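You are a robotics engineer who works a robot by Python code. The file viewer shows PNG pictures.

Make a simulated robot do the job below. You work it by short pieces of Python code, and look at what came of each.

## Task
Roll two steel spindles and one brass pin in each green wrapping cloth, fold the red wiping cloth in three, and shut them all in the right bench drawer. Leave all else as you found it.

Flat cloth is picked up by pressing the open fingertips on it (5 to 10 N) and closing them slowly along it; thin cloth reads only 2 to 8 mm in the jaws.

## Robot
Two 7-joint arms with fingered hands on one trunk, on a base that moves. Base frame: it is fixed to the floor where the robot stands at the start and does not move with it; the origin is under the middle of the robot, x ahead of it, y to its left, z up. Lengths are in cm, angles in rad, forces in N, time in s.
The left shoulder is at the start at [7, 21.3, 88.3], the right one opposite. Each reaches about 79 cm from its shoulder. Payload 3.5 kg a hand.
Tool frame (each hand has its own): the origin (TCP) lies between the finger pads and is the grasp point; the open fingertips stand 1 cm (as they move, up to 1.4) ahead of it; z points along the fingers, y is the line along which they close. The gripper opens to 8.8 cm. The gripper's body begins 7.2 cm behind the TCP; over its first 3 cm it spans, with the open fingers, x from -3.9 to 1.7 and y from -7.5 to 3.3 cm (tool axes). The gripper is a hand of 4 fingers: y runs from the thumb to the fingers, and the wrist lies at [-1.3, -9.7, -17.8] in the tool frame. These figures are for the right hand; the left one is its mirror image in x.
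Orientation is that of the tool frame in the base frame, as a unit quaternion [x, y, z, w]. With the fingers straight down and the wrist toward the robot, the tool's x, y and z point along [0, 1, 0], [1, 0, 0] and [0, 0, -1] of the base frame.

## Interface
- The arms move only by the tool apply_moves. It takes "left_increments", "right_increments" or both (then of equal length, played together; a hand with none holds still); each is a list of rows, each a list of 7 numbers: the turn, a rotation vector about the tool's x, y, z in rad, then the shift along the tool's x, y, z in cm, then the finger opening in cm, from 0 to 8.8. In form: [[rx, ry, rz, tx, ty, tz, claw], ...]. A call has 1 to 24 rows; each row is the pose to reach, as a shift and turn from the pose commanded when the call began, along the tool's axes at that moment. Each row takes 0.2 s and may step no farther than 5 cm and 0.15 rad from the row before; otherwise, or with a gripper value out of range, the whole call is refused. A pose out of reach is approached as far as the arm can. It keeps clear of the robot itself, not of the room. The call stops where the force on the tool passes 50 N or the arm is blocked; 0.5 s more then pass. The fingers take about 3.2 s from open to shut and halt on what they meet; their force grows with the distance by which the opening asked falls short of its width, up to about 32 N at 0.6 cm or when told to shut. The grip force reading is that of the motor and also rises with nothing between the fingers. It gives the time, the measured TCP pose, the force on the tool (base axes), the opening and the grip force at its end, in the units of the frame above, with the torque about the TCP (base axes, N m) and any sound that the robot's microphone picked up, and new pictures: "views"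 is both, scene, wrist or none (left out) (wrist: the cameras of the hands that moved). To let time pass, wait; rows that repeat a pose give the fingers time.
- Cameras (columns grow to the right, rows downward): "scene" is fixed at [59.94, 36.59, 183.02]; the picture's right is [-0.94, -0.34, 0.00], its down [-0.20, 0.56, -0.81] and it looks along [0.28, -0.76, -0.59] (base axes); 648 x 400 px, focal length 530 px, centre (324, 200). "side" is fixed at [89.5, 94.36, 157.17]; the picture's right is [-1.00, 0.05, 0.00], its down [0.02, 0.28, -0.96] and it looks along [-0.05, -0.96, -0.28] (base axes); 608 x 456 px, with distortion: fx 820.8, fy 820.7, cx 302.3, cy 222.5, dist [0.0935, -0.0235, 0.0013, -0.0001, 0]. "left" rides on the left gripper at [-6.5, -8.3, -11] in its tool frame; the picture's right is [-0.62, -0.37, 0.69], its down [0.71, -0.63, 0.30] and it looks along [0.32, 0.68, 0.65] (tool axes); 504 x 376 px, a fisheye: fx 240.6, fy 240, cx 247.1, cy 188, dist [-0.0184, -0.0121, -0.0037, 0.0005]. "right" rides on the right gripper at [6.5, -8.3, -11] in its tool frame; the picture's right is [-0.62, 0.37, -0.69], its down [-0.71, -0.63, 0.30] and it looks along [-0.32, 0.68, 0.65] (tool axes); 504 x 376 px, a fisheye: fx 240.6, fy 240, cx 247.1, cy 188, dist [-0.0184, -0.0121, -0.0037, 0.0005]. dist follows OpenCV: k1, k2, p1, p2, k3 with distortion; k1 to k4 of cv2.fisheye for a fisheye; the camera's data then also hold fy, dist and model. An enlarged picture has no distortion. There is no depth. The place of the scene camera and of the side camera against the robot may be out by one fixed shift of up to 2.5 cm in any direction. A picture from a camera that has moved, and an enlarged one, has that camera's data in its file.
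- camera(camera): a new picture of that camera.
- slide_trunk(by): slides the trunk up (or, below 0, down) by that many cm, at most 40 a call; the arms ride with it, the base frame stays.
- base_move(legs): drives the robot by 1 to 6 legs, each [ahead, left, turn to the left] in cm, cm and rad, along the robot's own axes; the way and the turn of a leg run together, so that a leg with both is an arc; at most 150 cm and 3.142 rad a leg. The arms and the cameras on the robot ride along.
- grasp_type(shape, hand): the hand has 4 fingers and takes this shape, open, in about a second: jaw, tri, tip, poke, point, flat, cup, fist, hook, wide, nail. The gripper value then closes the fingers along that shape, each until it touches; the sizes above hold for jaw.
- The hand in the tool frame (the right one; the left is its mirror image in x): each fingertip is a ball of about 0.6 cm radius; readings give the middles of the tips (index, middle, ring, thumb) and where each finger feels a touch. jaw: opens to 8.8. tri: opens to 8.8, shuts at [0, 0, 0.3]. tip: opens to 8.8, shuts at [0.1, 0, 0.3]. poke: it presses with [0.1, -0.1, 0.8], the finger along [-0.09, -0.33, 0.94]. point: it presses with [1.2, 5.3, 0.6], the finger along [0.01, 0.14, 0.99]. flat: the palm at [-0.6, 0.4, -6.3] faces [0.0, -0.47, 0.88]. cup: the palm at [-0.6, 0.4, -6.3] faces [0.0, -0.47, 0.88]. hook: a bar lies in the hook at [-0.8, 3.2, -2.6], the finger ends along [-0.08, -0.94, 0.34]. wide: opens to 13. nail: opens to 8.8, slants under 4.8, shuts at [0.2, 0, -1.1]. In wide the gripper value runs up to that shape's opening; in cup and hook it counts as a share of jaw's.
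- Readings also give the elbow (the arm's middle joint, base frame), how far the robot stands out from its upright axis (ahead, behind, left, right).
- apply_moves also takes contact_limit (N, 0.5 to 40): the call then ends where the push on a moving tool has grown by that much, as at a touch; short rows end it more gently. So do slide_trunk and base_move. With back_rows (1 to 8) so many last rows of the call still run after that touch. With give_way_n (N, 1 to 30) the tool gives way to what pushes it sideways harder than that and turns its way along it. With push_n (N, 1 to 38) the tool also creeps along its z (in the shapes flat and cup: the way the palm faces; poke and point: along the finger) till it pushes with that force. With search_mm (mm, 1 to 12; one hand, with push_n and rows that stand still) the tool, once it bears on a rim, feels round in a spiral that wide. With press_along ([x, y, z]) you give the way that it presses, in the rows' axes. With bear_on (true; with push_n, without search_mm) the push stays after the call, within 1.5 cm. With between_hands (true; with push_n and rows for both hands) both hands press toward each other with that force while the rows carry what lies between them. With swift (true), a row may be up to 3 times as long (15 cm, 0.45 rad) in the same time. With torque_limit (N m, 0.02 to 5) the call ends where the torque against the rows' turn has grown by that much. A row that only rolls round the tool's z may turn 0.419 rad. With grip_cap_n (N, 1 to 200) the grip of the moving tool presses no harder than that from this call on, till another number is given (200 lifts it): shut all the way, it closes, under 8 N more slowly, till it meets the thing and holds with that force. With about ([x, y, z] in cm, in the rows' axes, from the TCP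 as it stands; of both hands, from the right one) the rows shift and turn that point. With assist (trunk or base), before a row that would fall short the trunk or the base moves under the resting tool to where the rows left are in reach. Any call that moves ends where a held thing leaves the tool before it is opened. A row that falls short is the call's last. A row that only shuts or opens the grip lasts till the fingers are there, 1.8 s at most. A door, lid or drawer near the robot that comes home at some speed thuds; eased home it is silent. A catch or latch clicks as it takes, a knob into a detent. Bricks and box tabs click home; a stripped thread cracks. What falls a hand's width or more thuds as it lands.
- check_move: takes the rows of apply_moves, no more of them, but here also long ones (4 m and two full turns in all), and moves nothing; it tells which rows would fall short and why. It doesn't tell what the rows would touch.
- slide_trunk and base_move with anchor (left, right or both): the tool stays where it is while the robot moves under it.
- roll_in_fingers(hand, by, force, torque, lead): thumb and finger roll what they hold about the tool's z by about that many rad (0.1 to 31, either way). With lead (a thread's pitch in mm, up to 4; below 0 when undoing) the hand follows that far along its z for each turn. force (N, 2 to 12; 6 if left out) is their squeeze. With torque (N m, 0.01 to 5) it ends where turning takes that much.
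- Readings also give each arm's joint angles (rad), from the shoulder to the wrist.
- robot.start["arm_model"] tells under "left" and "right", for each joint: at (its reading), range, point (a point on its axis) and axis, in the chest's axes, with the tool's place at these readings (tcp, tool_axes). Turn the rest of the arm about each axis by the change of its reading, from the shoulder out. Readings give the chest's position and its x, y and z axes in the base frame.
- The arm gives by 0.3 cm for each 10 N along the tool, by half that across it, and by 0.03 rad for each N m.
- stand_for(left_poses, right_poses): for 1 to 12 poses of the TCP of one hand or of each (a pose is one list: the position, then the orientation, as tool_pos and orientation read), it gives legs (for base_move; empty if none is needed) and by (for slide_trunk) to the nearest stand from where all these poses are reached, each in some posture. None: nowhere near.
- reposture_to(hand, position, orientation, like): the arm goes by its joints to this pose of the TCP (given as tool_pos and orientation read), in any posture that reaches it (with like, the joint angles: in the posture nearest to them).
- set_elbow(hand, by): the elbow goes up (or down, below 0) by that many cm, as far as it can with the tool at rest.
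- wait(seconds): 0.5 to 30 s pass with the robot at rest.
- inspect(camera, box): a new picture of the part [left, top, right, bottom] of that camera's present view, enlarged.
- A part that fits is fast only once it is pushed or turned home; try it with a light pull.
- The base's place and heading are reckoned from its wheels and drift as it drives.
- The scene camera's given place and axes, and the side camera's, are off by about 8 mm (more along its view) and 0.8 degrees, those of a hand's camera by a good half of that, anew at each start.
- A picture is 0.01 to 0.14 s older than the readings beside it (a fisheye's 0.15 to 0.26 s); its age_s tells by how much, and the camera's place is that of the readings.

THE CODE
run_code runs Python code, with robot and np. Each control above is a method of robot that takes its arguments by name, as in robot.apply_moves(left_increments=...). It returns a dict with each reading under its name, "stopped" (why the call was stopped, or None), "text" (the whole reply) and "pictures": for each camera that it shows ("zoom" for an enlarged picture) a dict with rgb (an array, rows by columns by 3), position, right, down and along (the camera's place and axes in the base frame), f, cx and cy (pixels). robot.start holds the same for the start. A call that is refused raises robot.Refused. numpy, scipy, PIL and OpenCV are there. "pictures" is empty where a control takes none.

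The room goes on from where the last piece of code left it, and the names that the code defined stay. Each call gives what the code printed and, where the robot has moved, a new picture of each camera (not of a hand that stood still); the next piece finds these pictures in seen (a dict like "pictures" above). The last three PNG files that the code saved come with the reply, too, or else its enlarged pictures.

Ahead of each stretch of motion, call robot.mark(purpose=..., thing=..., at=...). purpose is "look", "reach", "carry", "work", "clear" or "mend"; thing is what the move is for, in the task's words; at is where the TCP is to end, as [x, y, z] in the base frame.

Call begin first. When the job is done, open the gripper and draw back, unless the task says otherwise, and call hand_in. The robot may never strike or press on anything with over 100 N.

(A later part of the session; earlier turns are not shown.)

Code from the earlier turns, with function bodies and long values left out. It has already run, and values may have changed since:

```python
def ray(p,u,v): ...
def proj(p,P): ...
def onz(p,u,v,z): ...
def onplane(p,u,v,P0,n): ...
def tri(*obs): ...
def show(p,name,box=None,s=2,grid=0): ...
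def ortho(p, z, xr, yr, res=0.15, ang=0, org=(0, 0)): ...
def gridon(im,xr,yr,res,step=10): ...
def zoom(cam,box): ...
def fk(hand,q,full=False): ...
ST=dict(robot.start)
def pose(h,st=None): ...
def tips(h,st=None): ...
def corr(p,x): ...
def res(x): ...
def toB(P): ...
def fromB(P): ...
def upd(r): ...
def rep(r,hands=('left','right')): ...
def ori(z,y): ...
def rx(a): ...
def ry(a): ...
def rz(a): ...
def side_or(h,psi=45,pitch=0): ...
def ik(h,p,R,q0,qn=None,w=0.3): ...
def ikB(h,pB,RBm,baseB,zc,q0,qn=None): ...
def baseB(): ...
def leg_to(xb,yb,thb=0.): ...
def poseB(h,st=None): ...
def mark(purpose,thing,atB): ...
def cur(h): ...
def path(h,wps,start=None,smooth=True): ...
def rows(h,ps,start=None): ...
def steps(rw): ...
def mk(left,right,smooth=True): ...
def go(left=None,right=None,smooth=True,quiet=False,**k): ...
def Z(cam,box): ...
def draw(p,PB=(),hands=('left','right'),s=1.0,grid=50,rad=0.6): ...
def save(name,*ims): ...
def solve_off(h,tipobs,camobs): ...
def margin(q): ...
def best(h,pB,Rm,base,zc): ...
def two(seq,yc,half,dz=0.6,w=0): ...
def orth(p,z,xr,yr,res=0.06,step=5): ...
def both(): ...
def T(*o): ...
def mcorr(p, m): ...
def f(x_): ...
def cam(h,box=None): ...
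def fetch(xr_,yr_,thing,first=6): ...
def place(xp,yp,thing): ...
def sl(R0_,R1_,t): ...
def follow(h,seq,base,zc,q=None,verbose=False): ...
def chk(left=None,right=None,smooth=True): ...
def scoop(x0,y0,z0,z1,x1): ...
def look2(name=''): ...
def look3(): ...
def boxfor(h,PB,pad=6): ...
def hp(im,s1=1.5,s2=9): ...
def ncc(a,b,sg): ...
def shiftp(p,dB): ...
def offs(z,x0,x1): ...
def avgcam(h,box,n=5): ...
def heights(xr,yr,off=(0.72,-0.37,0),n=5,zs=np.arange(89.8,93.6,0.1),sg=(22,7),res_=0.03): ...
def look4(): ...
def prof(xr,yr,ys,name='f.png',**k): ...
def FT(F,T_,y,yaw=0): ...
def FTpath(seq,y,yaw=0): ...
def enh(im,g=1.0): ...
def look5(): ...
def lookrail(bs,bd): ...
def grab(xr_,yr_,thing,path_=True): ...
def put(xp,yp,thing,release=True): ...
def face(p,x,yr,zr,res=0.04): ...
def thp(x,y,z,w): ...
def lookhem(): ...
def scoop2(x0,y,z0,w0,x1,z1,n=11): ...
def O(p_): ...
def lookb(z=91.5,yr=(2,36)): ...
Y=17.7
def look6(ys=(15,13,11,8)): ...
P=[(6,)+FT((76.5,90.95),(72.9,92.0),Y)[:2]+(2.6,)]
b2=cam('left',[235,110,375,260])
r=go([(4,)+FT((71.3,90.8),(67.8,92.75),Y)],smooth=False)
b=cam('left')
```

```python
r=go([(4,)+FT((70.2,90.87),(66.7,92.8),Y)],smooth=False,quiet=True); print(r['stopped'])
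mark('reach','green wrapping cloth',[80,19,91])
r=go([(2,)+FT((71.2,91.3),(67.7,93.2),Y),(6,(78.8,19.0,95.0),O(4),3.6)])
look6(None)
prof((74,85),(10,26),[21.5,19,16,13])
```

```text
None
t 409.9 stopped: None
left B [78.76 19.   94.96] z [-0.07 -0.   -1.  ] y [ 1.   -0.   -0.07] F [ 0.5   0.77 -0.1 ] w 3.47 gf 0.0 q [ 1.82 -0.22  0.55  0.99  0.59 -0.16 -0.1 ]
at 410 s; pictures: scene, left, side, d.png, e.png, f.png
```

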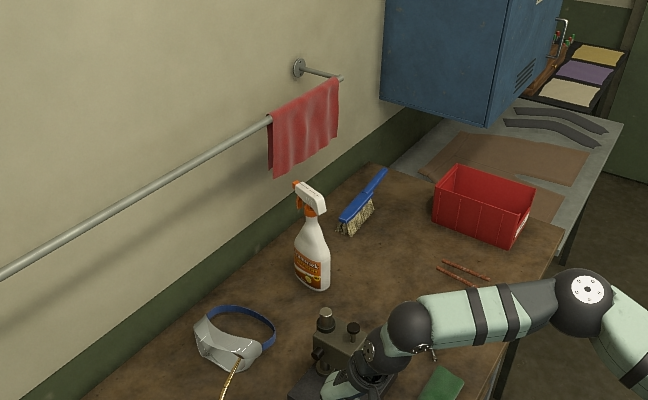

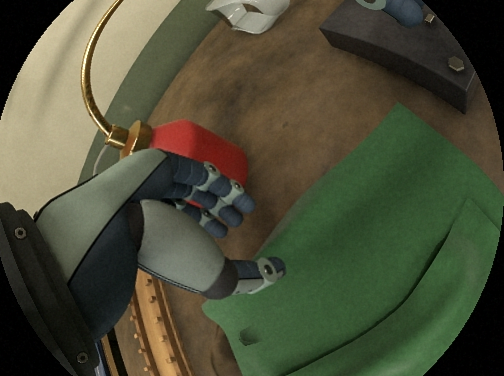

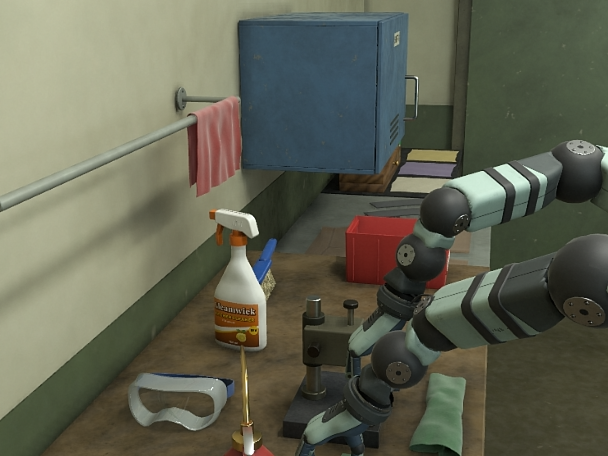

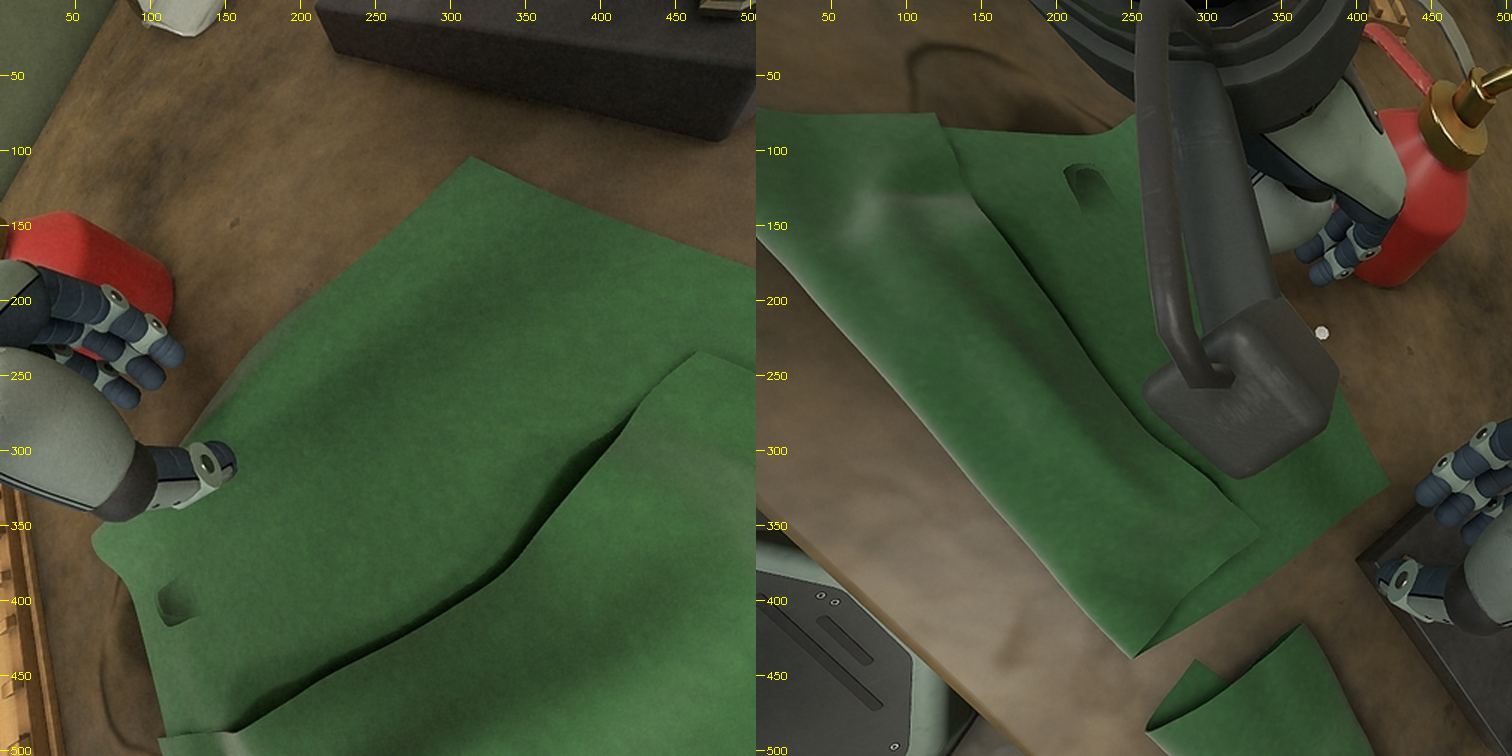

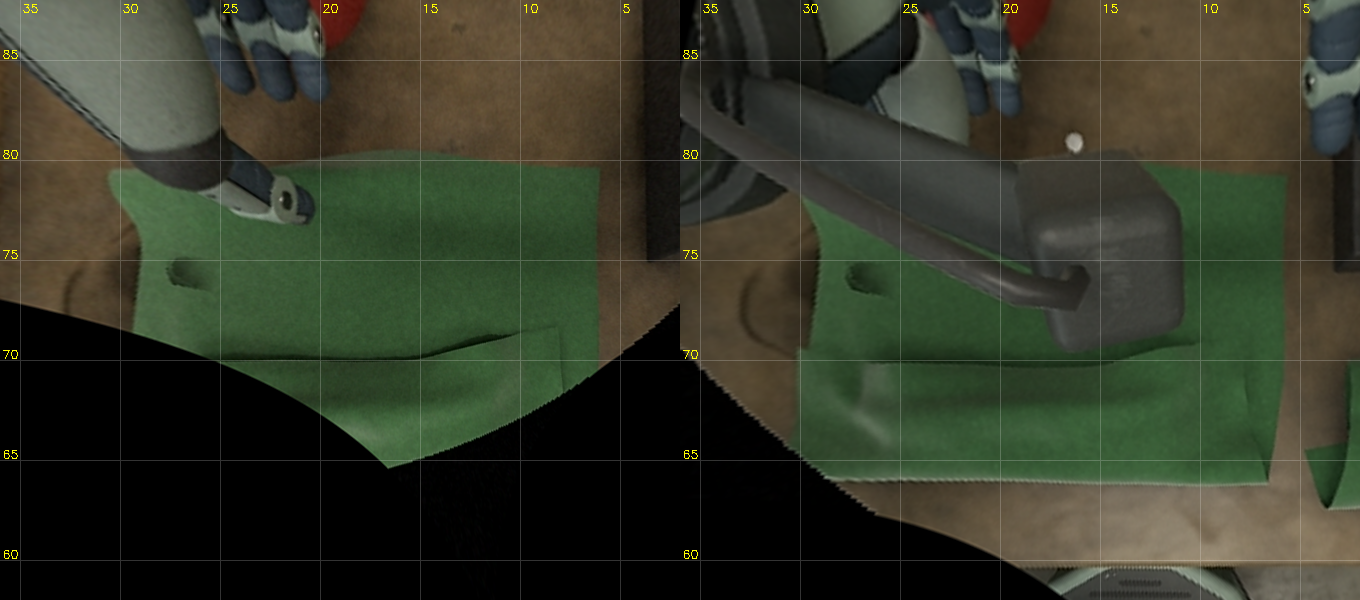

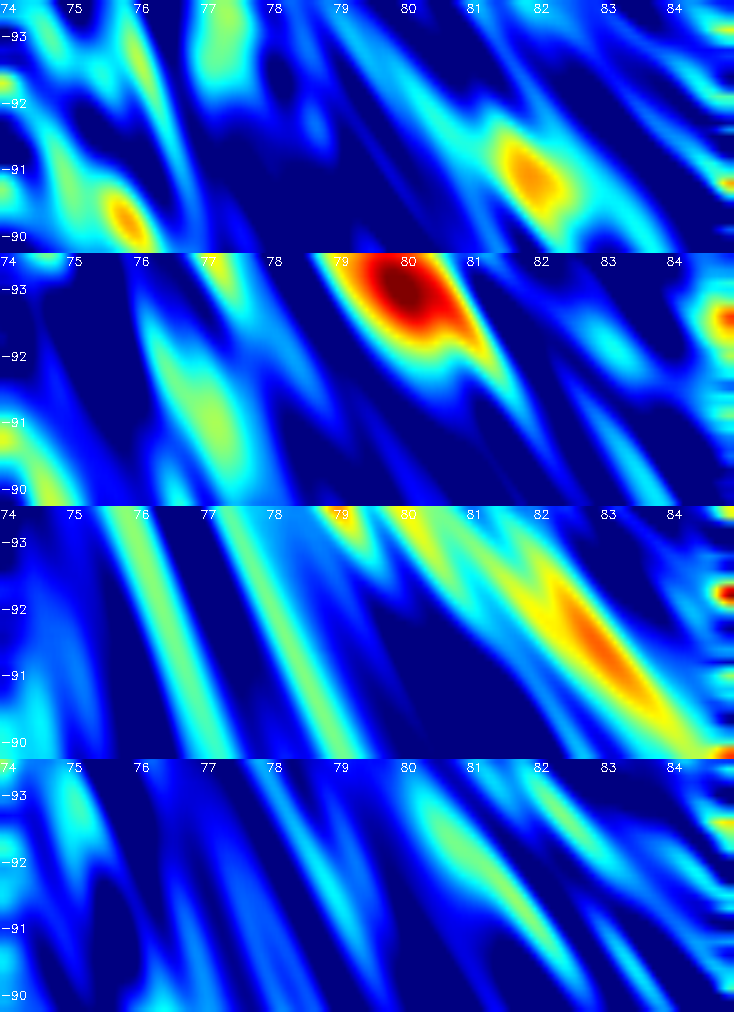

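```python
Y2=18.6
Lw=[(5,)+FT((82.1,90.85),(77.5,91.1),Y2)]
Rw=[(5,(67,-3.5,105),rz(12)@O(14),2.6)]
chk(Lw,Rw); r=go(Lw,Rw,quiet=True)
r=go([(2,)+FT((82.1,90.45),(77.5,90.85),Y2)],contact_limit=2.5,smooth=False)
print(np.round([toB(t) for t in tips('left')],2))
b=cam('left',[160,120,360,330]); c=cam('right',[20,20,220,220]); save('d.png',enh(draw(b,s=1.45,hands=())).astype(np.uint8),enh(draw(c,s=1.45,hands=())).astype(np.uint8))
```

```text
{'left_increments': (5, (0.78, 0.003)), 'right_increments': (5, (2.47, 0.001))} ['every row is in reach']
t 412.3 stopped: None
left B [79.89 18.6  91.08] z [-0.08  0.   -1.  ] y [ 1.   -0.   -0.08] F [0.19 0.78 1.6 ] w 3.43 gf 0.1 q [ 1.65 -0.29  0.47  0.74  0.56 -0.24 -0.14]
left_touch [[-0.75, 2.38, 1.0], None, None, None]
['left_touch: [[-0.75, 2.38, 1.0], -, -, -]']
[[82.16 18.06 90.59]
 [82.16 19.55 90.58]
 [82.18 20.9  90.9 ]
 [77.57 18.62 91.04]]
at 412 s; pictures: scene, right, left, side, d.png
```

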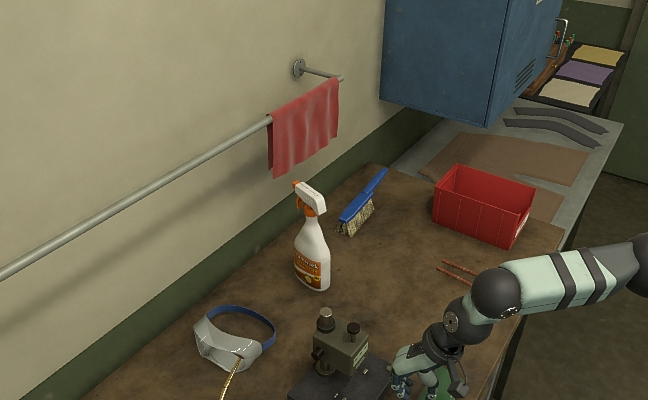

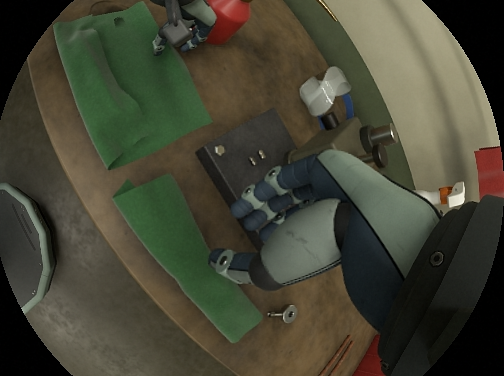

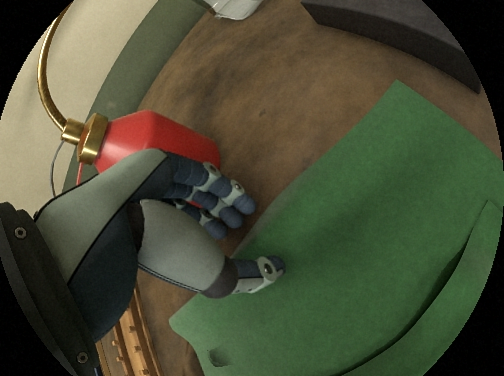

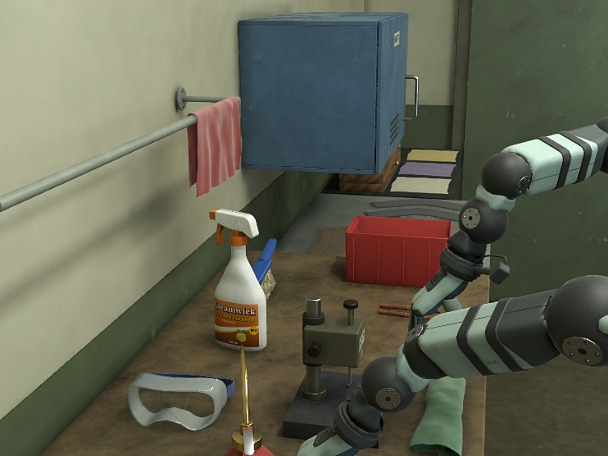

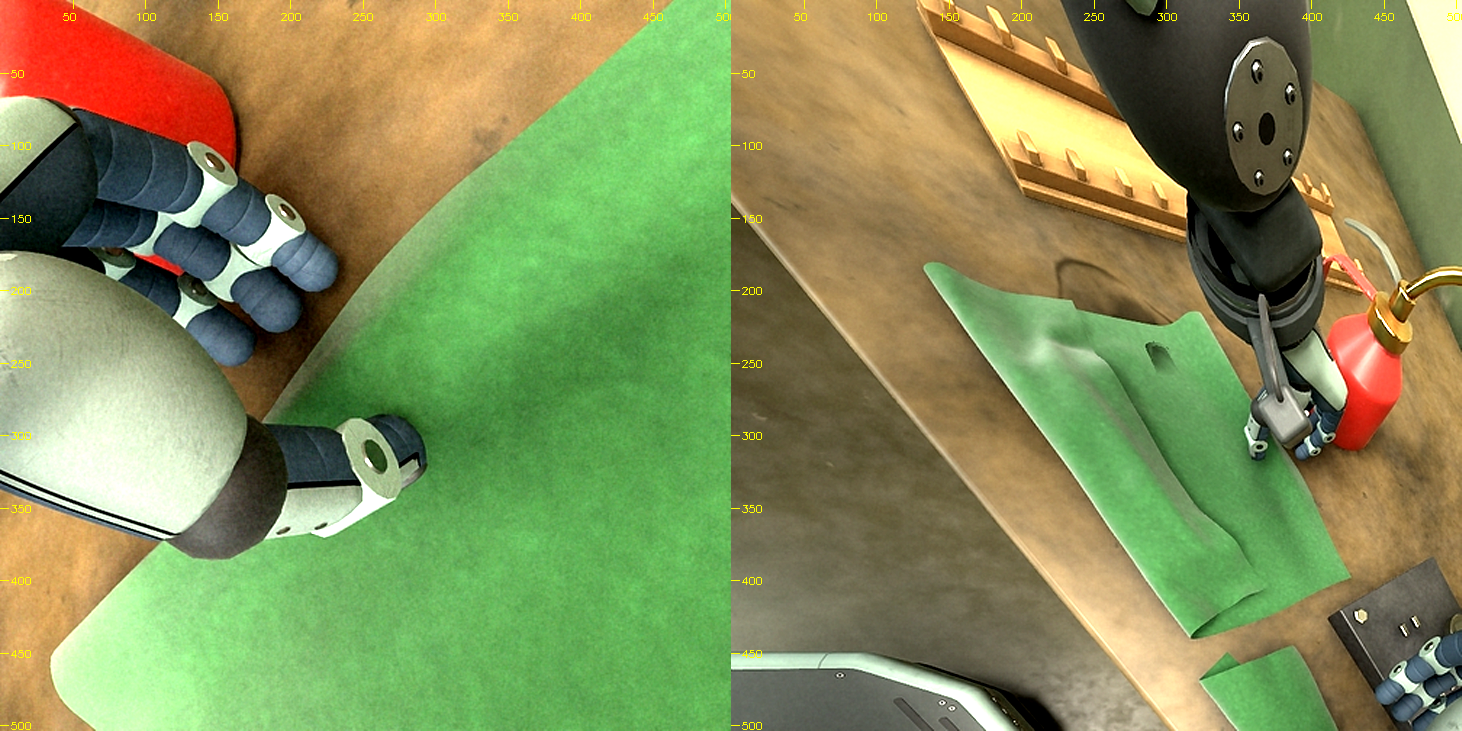

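```python
import inspect as _i
print(cur('left'),cur('right'),baseB())
```

```text
(array([79.89, 18.6 , 91.08]), array([[ 0.  ,  1.  , -0.08],
       [ 1.  , -0.  ,  0.  ],
       [ 0.  , -0.08, -1.  ]]), 3.43) (array([ 66.98,  -3.52, 105.02]), array([[-0.21,  0.95, -0.23],
       [ 0.98,  0.2 , -0.05],
       [ 0.  , -0.24, -0.97]]), 2.55) [14.35 18.8   0.  ]
at 412 s; pictures: none, as the robot has not moved
```

```python
lookb(91.0)
s=robot.camera(camera='scene')['pictures']['scene']; d=robot.camera(camera='side')['pictures']['side']
save('f.png',s['rgb'],d['rgb'])
print(toB(tips('left')[0]),toB(tips('left')[1]),toB(tips('left')[2]),toB(tips('left')[3]), toB(ST['left_wrist_force']))
```

```text
[82.16 18.06 90.59] [82.16 19.55 90.58] [82.18 20.9  90.9 ] [77.57 18.62 91.04] [0.19 0.78 1.6 ]
at 412 s; pictures: d.png, e.png, f.png
```

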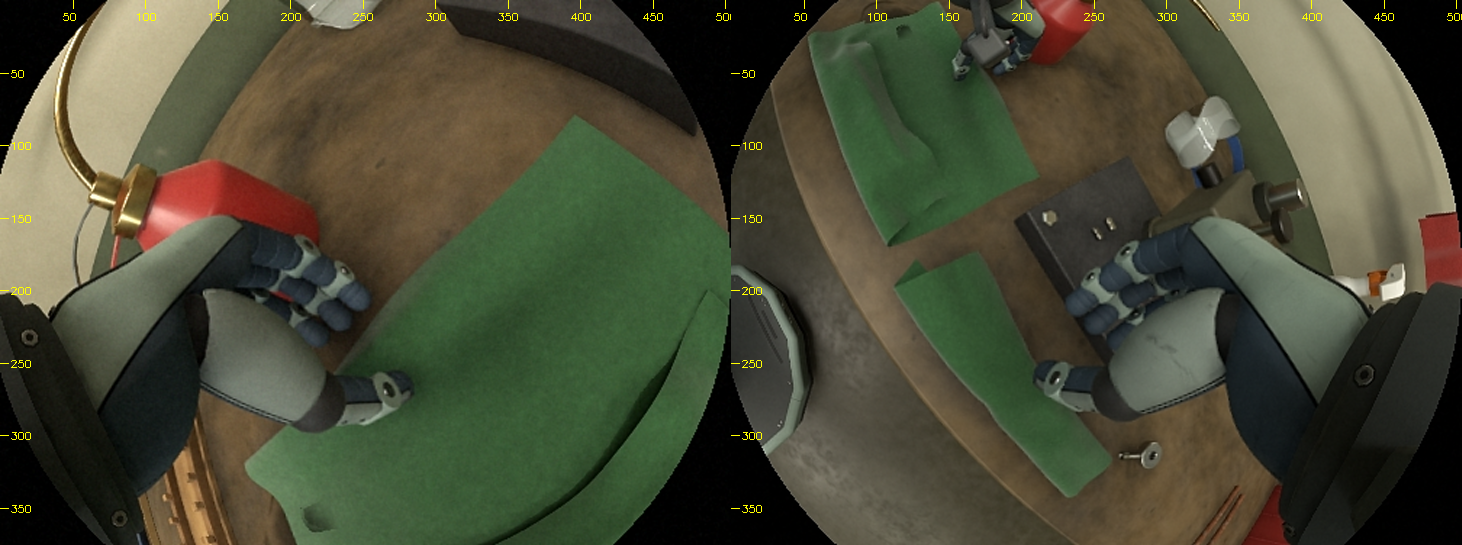

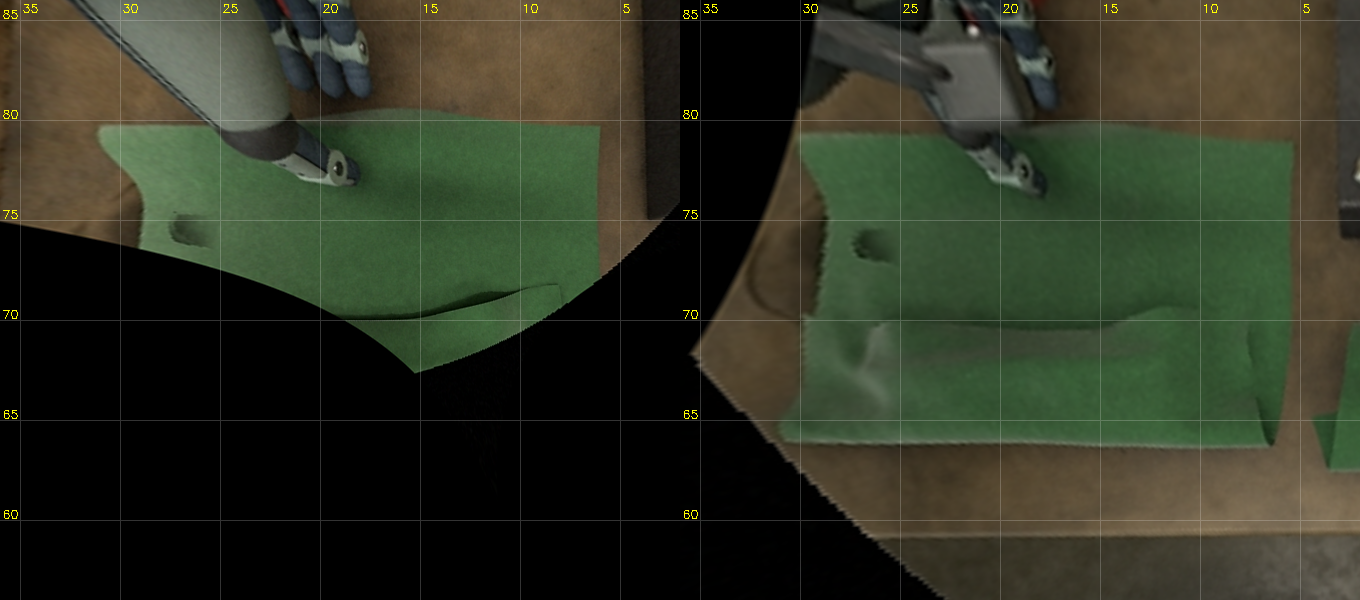

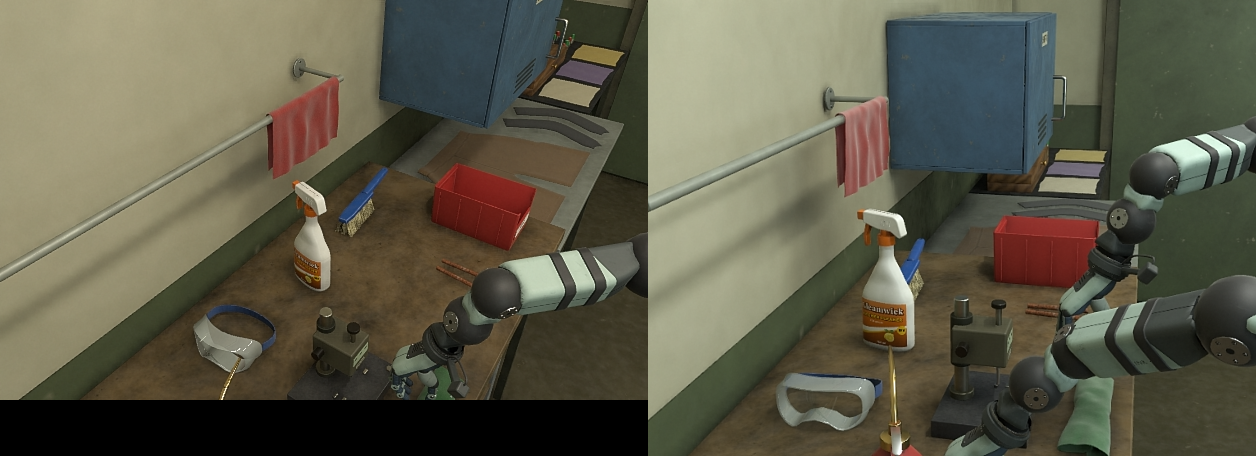

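```python
seq=[(0,(82.16,90.6),(77.57,91.04)),(7,(79.3,90.65),(78.05,90.9))]
wp=FTpath(seq,Y2)
for w in wp: print(np.round(w[1],2),round(w[3],2), np.round(w[2][:,2],2))
wp=wp+[(2,None,None,0)]
mark('work','green wrapping cloth',wp[-2][1])
r=go(left=wp,smooth=False,grip_cap_n=15)
print([np.round(toB(t),2) for t in tips('left')])
lookb(91.0)
```

```text
[79.72 18.6  91.06] 2.88 [-0.1   0.   -0.99]
[79.55 18.6  91.06] 2.41 [-0.11  0.   -0.99]
[79.38 18.6  91.05] 1.93 [-0.11  0.   -0.99]
[79.22 18.6  91.04] 1.45 [-0.12  0.   -0.99]
[79.05 18.6  91.04] 0.98 [-0.14  0.   -0.99]
[78.88 18.6  91.03] 0.5 [-0.16  0.   -0.99]
[78.72 18.6  91.02] 0.02 [-0.2   0.   -0.98]
t 414.5 stopped: None
left B [78.76 18.62 91.05] z [-0.19 -0.   -0.98] y [ 0.98  0.   -0.19] F [1.51 0.54 3.5 ] w 0.0 gf 5.8 q [ 1.62 -0.31  0.45  0.63  0.58 -0.42 -0.17]
left_touch [[-0.43, 0.69, 0.98], None, None, None]
['left_touch: [[-0.43, 0.69, 0.98], -, -, -]']
[array([79.06, 18.18, 90.6 ]), array([78.91, 19.61, 90.57]), array([78.71, 21.04, 91.03]), array([77.94, 18.56, 90.82])]
at 415 s; pictures: scene, left, side, d.png, e.png
```

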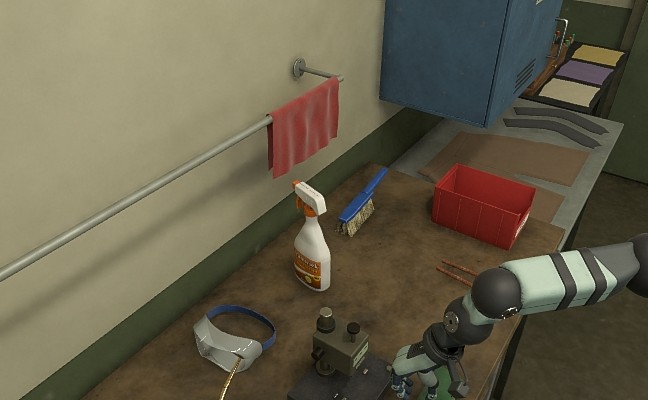

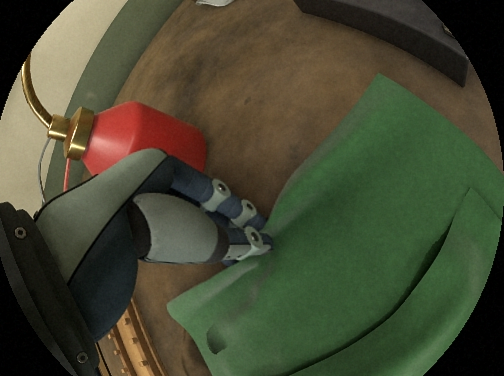

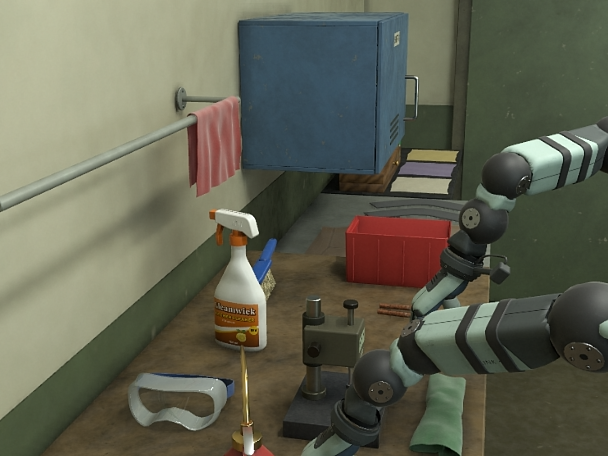

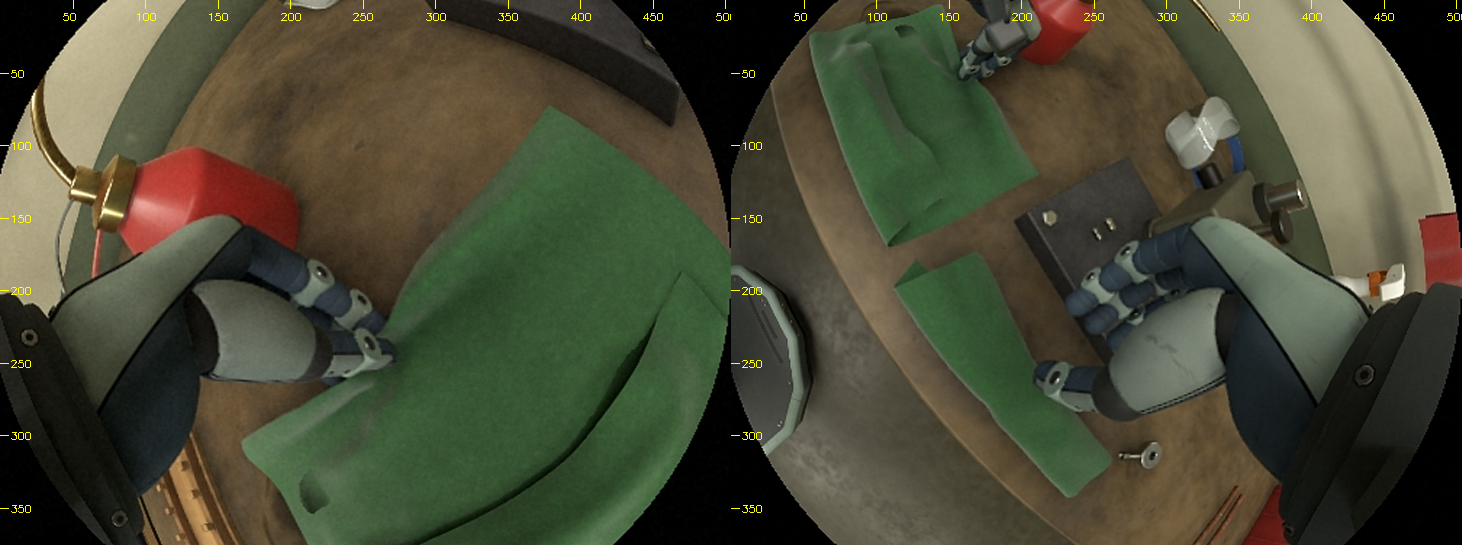

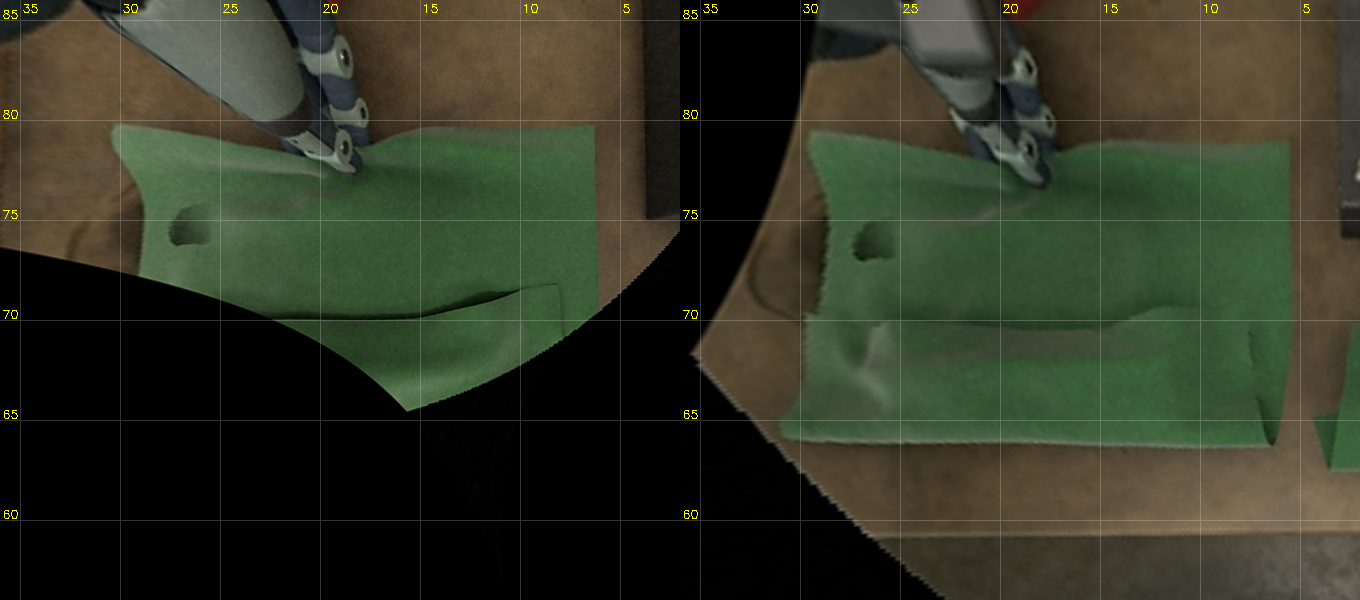

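```python
b=cam('left',[220,195,320,285]); c=cam('right',[130,20,220,100]); save('d.png',enh(draw(b,s=1.3,hands=())),enh(draw(c,s=1.3,hands=())))
r=upd(robot.wait(seconds=0.5)) if False else None
print(ST['left_grip_width'],ST['left_grip_force'])
```

```text
Traceback (most recent call last):
  File "code162", line 1, in <module>
    b=cam('left',[220,195,320,285]); c=cam('right',[130,20,220,100]); save('d.png',enh(draw(b,s=1.3,hands=())),enh(draw(c,s=1.3,hands=())))
                                                                      ~~~~^^^^^^^^^^^^^^^^^^^^^^^^^^^^^^^^^^^^^^^^^^^^^^^^^^^^^^^^^^^^^^^^^
  File "code17", line 26, in save
    Image.fromarray(np.hstack([np.pad(i,((0,H-i.shape[0]),(0,0),(0,0))) for i in ims])).save(name)
    ~~~~~~~~~~~~~~~^^^^^^^^^^^^^^^^^^^^^^^^^^^^^^^^^^^^^^^^^^^^^^^^^^^^^^^^^^^^^^^^^^^^
TypeError: Cannot handle this data type: (1, 1, 3), <f8
at 415 s; pictures: 823_zoom.png, 824_zoom.png
```

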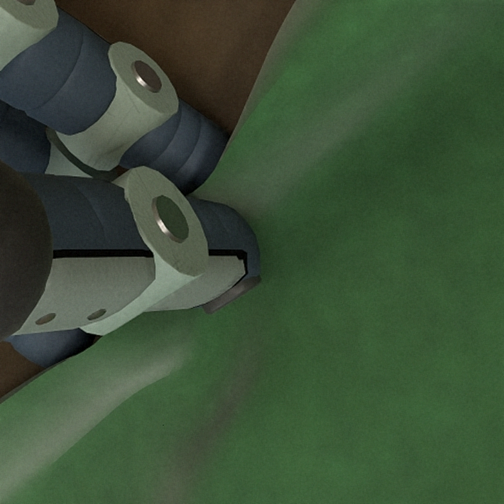

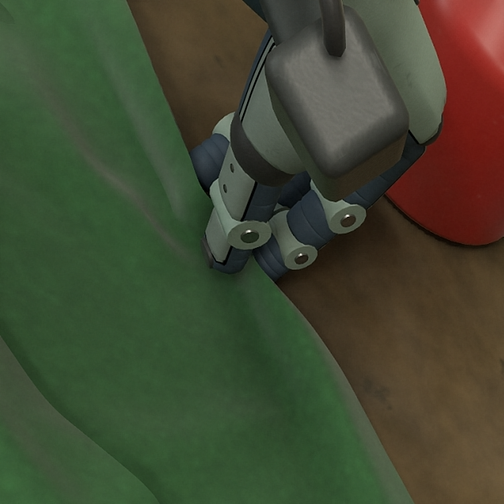

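```python
def arcp(th,L,C=(68.4,91.05),r=1.05):
    t=np.radians(th); return np.array([C[0]+r*np.sin(t)+(L-r*t)*np.cos(t), C[1]-r*np.cos(t)+(L-r*t)*np.sin(t)])
def tcp_from_pinch(P,pitch,y=Y2):
    R=O(pitch); return np.array([P[0],y,P[1]])-0.35*R[:,2],R
wp=[]
for th,L,pt in[(10,9.9,10),(20,9.7,8),(32,9.5,6),(45,9.4,3),(58,9.3,0),(71,9.3,-3),(84,9.3,-6),(95,9.3,-8)]:
    p,R=tcp_from_pinch(arcp(th,L),pt); wp.append((1,p,R,0)); print(th,np.round(p,2))
mark('work','green wrapping cloth',wp[-1][1])
r=go(left=wp,smooth=False)
lookb(92.0)
```

```text
10 [78.21 18.6  92.05]
20 [77.58 18.6  93.6 ]
32 [76.55 18.6  95.23]
45 [75.22 18.6  96.72]
58 [73.66 18.6  97.83]
71 [71.98 18.6  98.62]
84 [70.22 18.6  99.01]
95 [68.74 18.6  99.02]
t 416.7 stopped: None
left B [68.63 18.67 98.97] z [ 0.13  0.   -0.99] y [ 0.99 -0.    0.13] F [ 0.91 -0.26  0.  ] w 0.0 gf 14.5 q [ 2.1  -0.15  0.72  1.73  0.79  0.37  0.27]
at 417 s; pictures: scene, left, side, d.png, e.png
```

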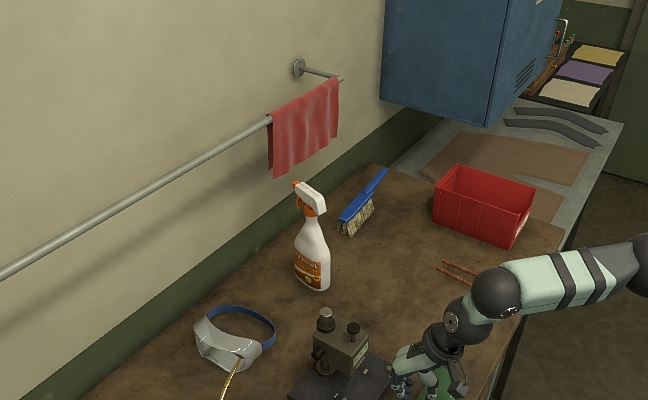

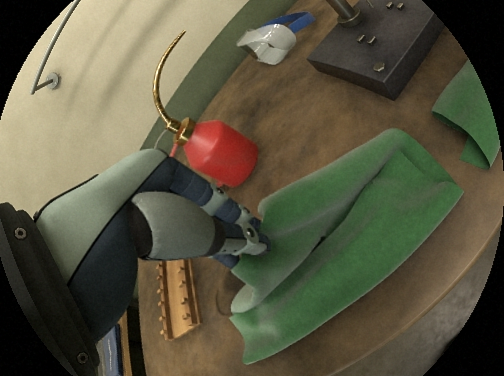

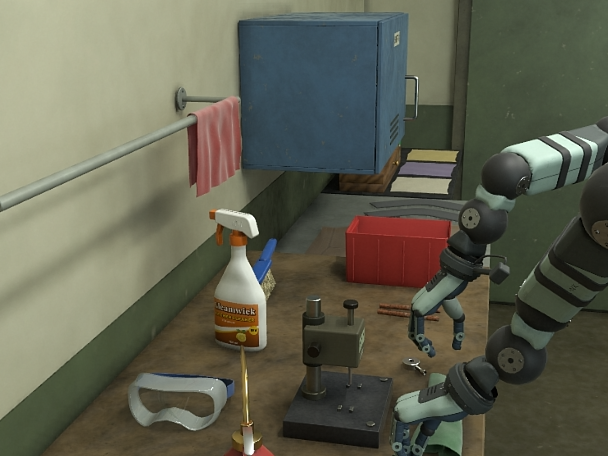

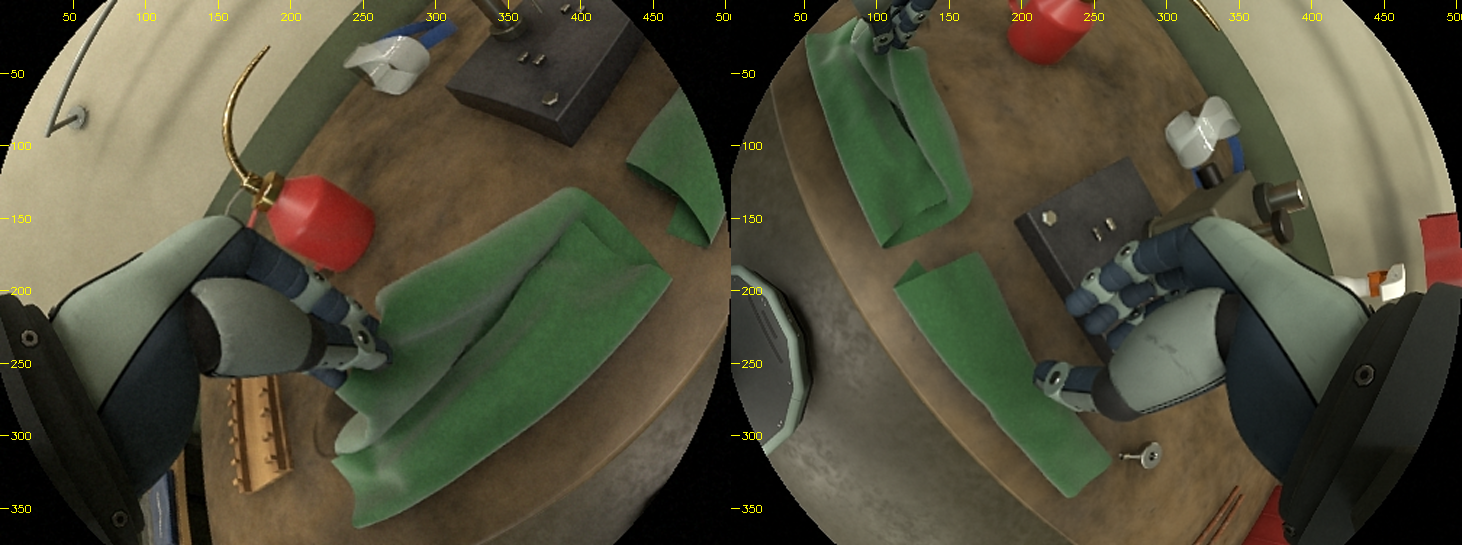

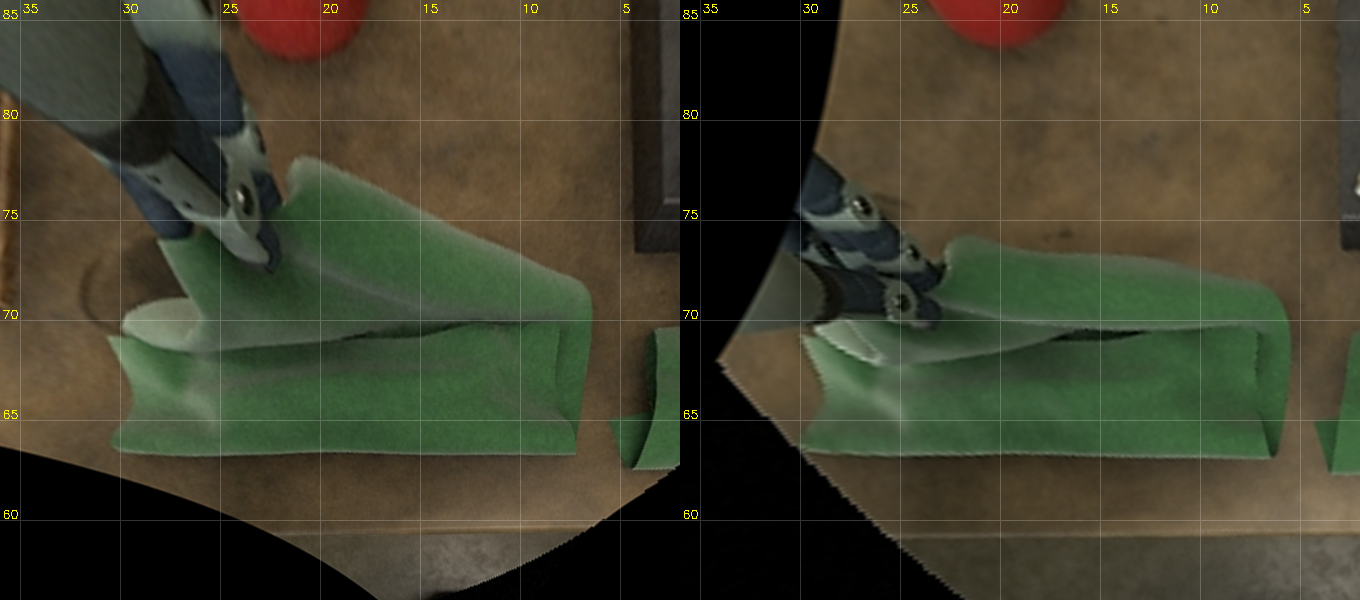

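```python
b=cam('left',[200,100,480,376]); c=cam('right',[40,0,220,180]); save('d.png',draw(b,s=1.4,hands=()),draw(c,s=1.4,hands=()))
d=Z('side',[340,330,500,456]); save('e.png',draw(d,s=1.3,hands=()))
```

```text
at 417 s; pictures: d.png, e.png
```

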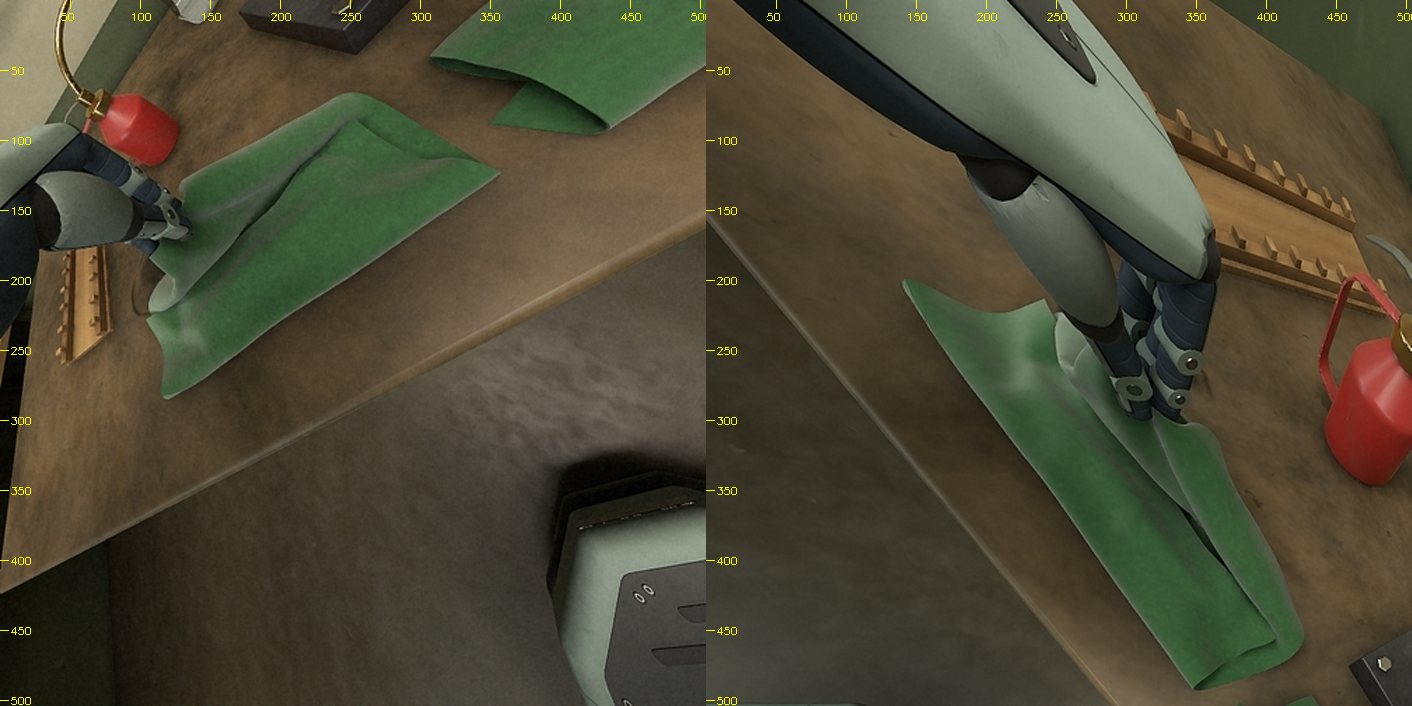

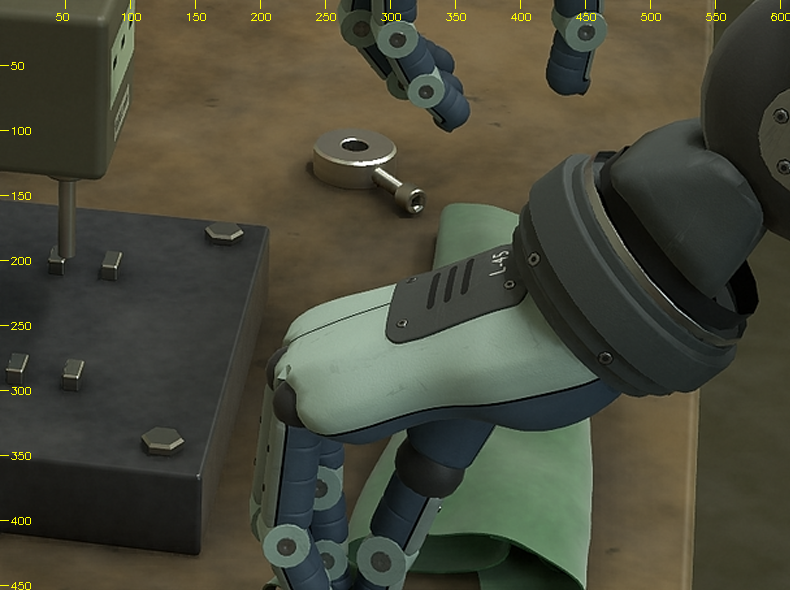

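```python
wp=[]
C2=(67.7,91.1)
for th,L,pt in[(97,9.7,-10),(110,9.7,-12),(123,9.75,-14),(136,9.8,-16),(149,9.8,-18),(161,9.8,-19),(172,9.8,-20)]:
    p,R=tcp_from_pinch(arcp(th,L,C2),pt); wp.append((1,p,R,0)); print(th,np.round(p,2))
p,R=tcp_from_pinch((61.5,92.1),-20); wp.append((1,p,R,0))
mark('work','green wrapping cloth',wp[-1][1])
r=go(left=wp,smooth=False)
lookb(92.0)
b=cam('left',[230,60,480,310]); c=cam('right',[40,0,220,180]); save('f.png',draw(b,s=1.4,hands=()),draw(c,s=1.4,hands=()))
```

```text
97 [67.72 18.6  99.44]
110 [65.99 18.6  99.02]
123 [64.41 18.6  98.3 ]
136 [63.08 18.6  97.27]
149 [62.07 18.6  95.97]
161 [61.45 18.6  94.65]
172 [61.14 18.6  93.39]
t 419.1 stopped: None
left B [61.42 18.56 92.33] z [ 0.34  0.   -0.94] y [ 0.94 -0.    0.34] F [0.36 0.21 0.4 ] w 0.0 gf 14.8 q [ 1.81 -0.35  0.71  1.88  1.3   0.83  0.86]
at 419 s; pictures: scene, left, side, d.png, e.png, f.png
```

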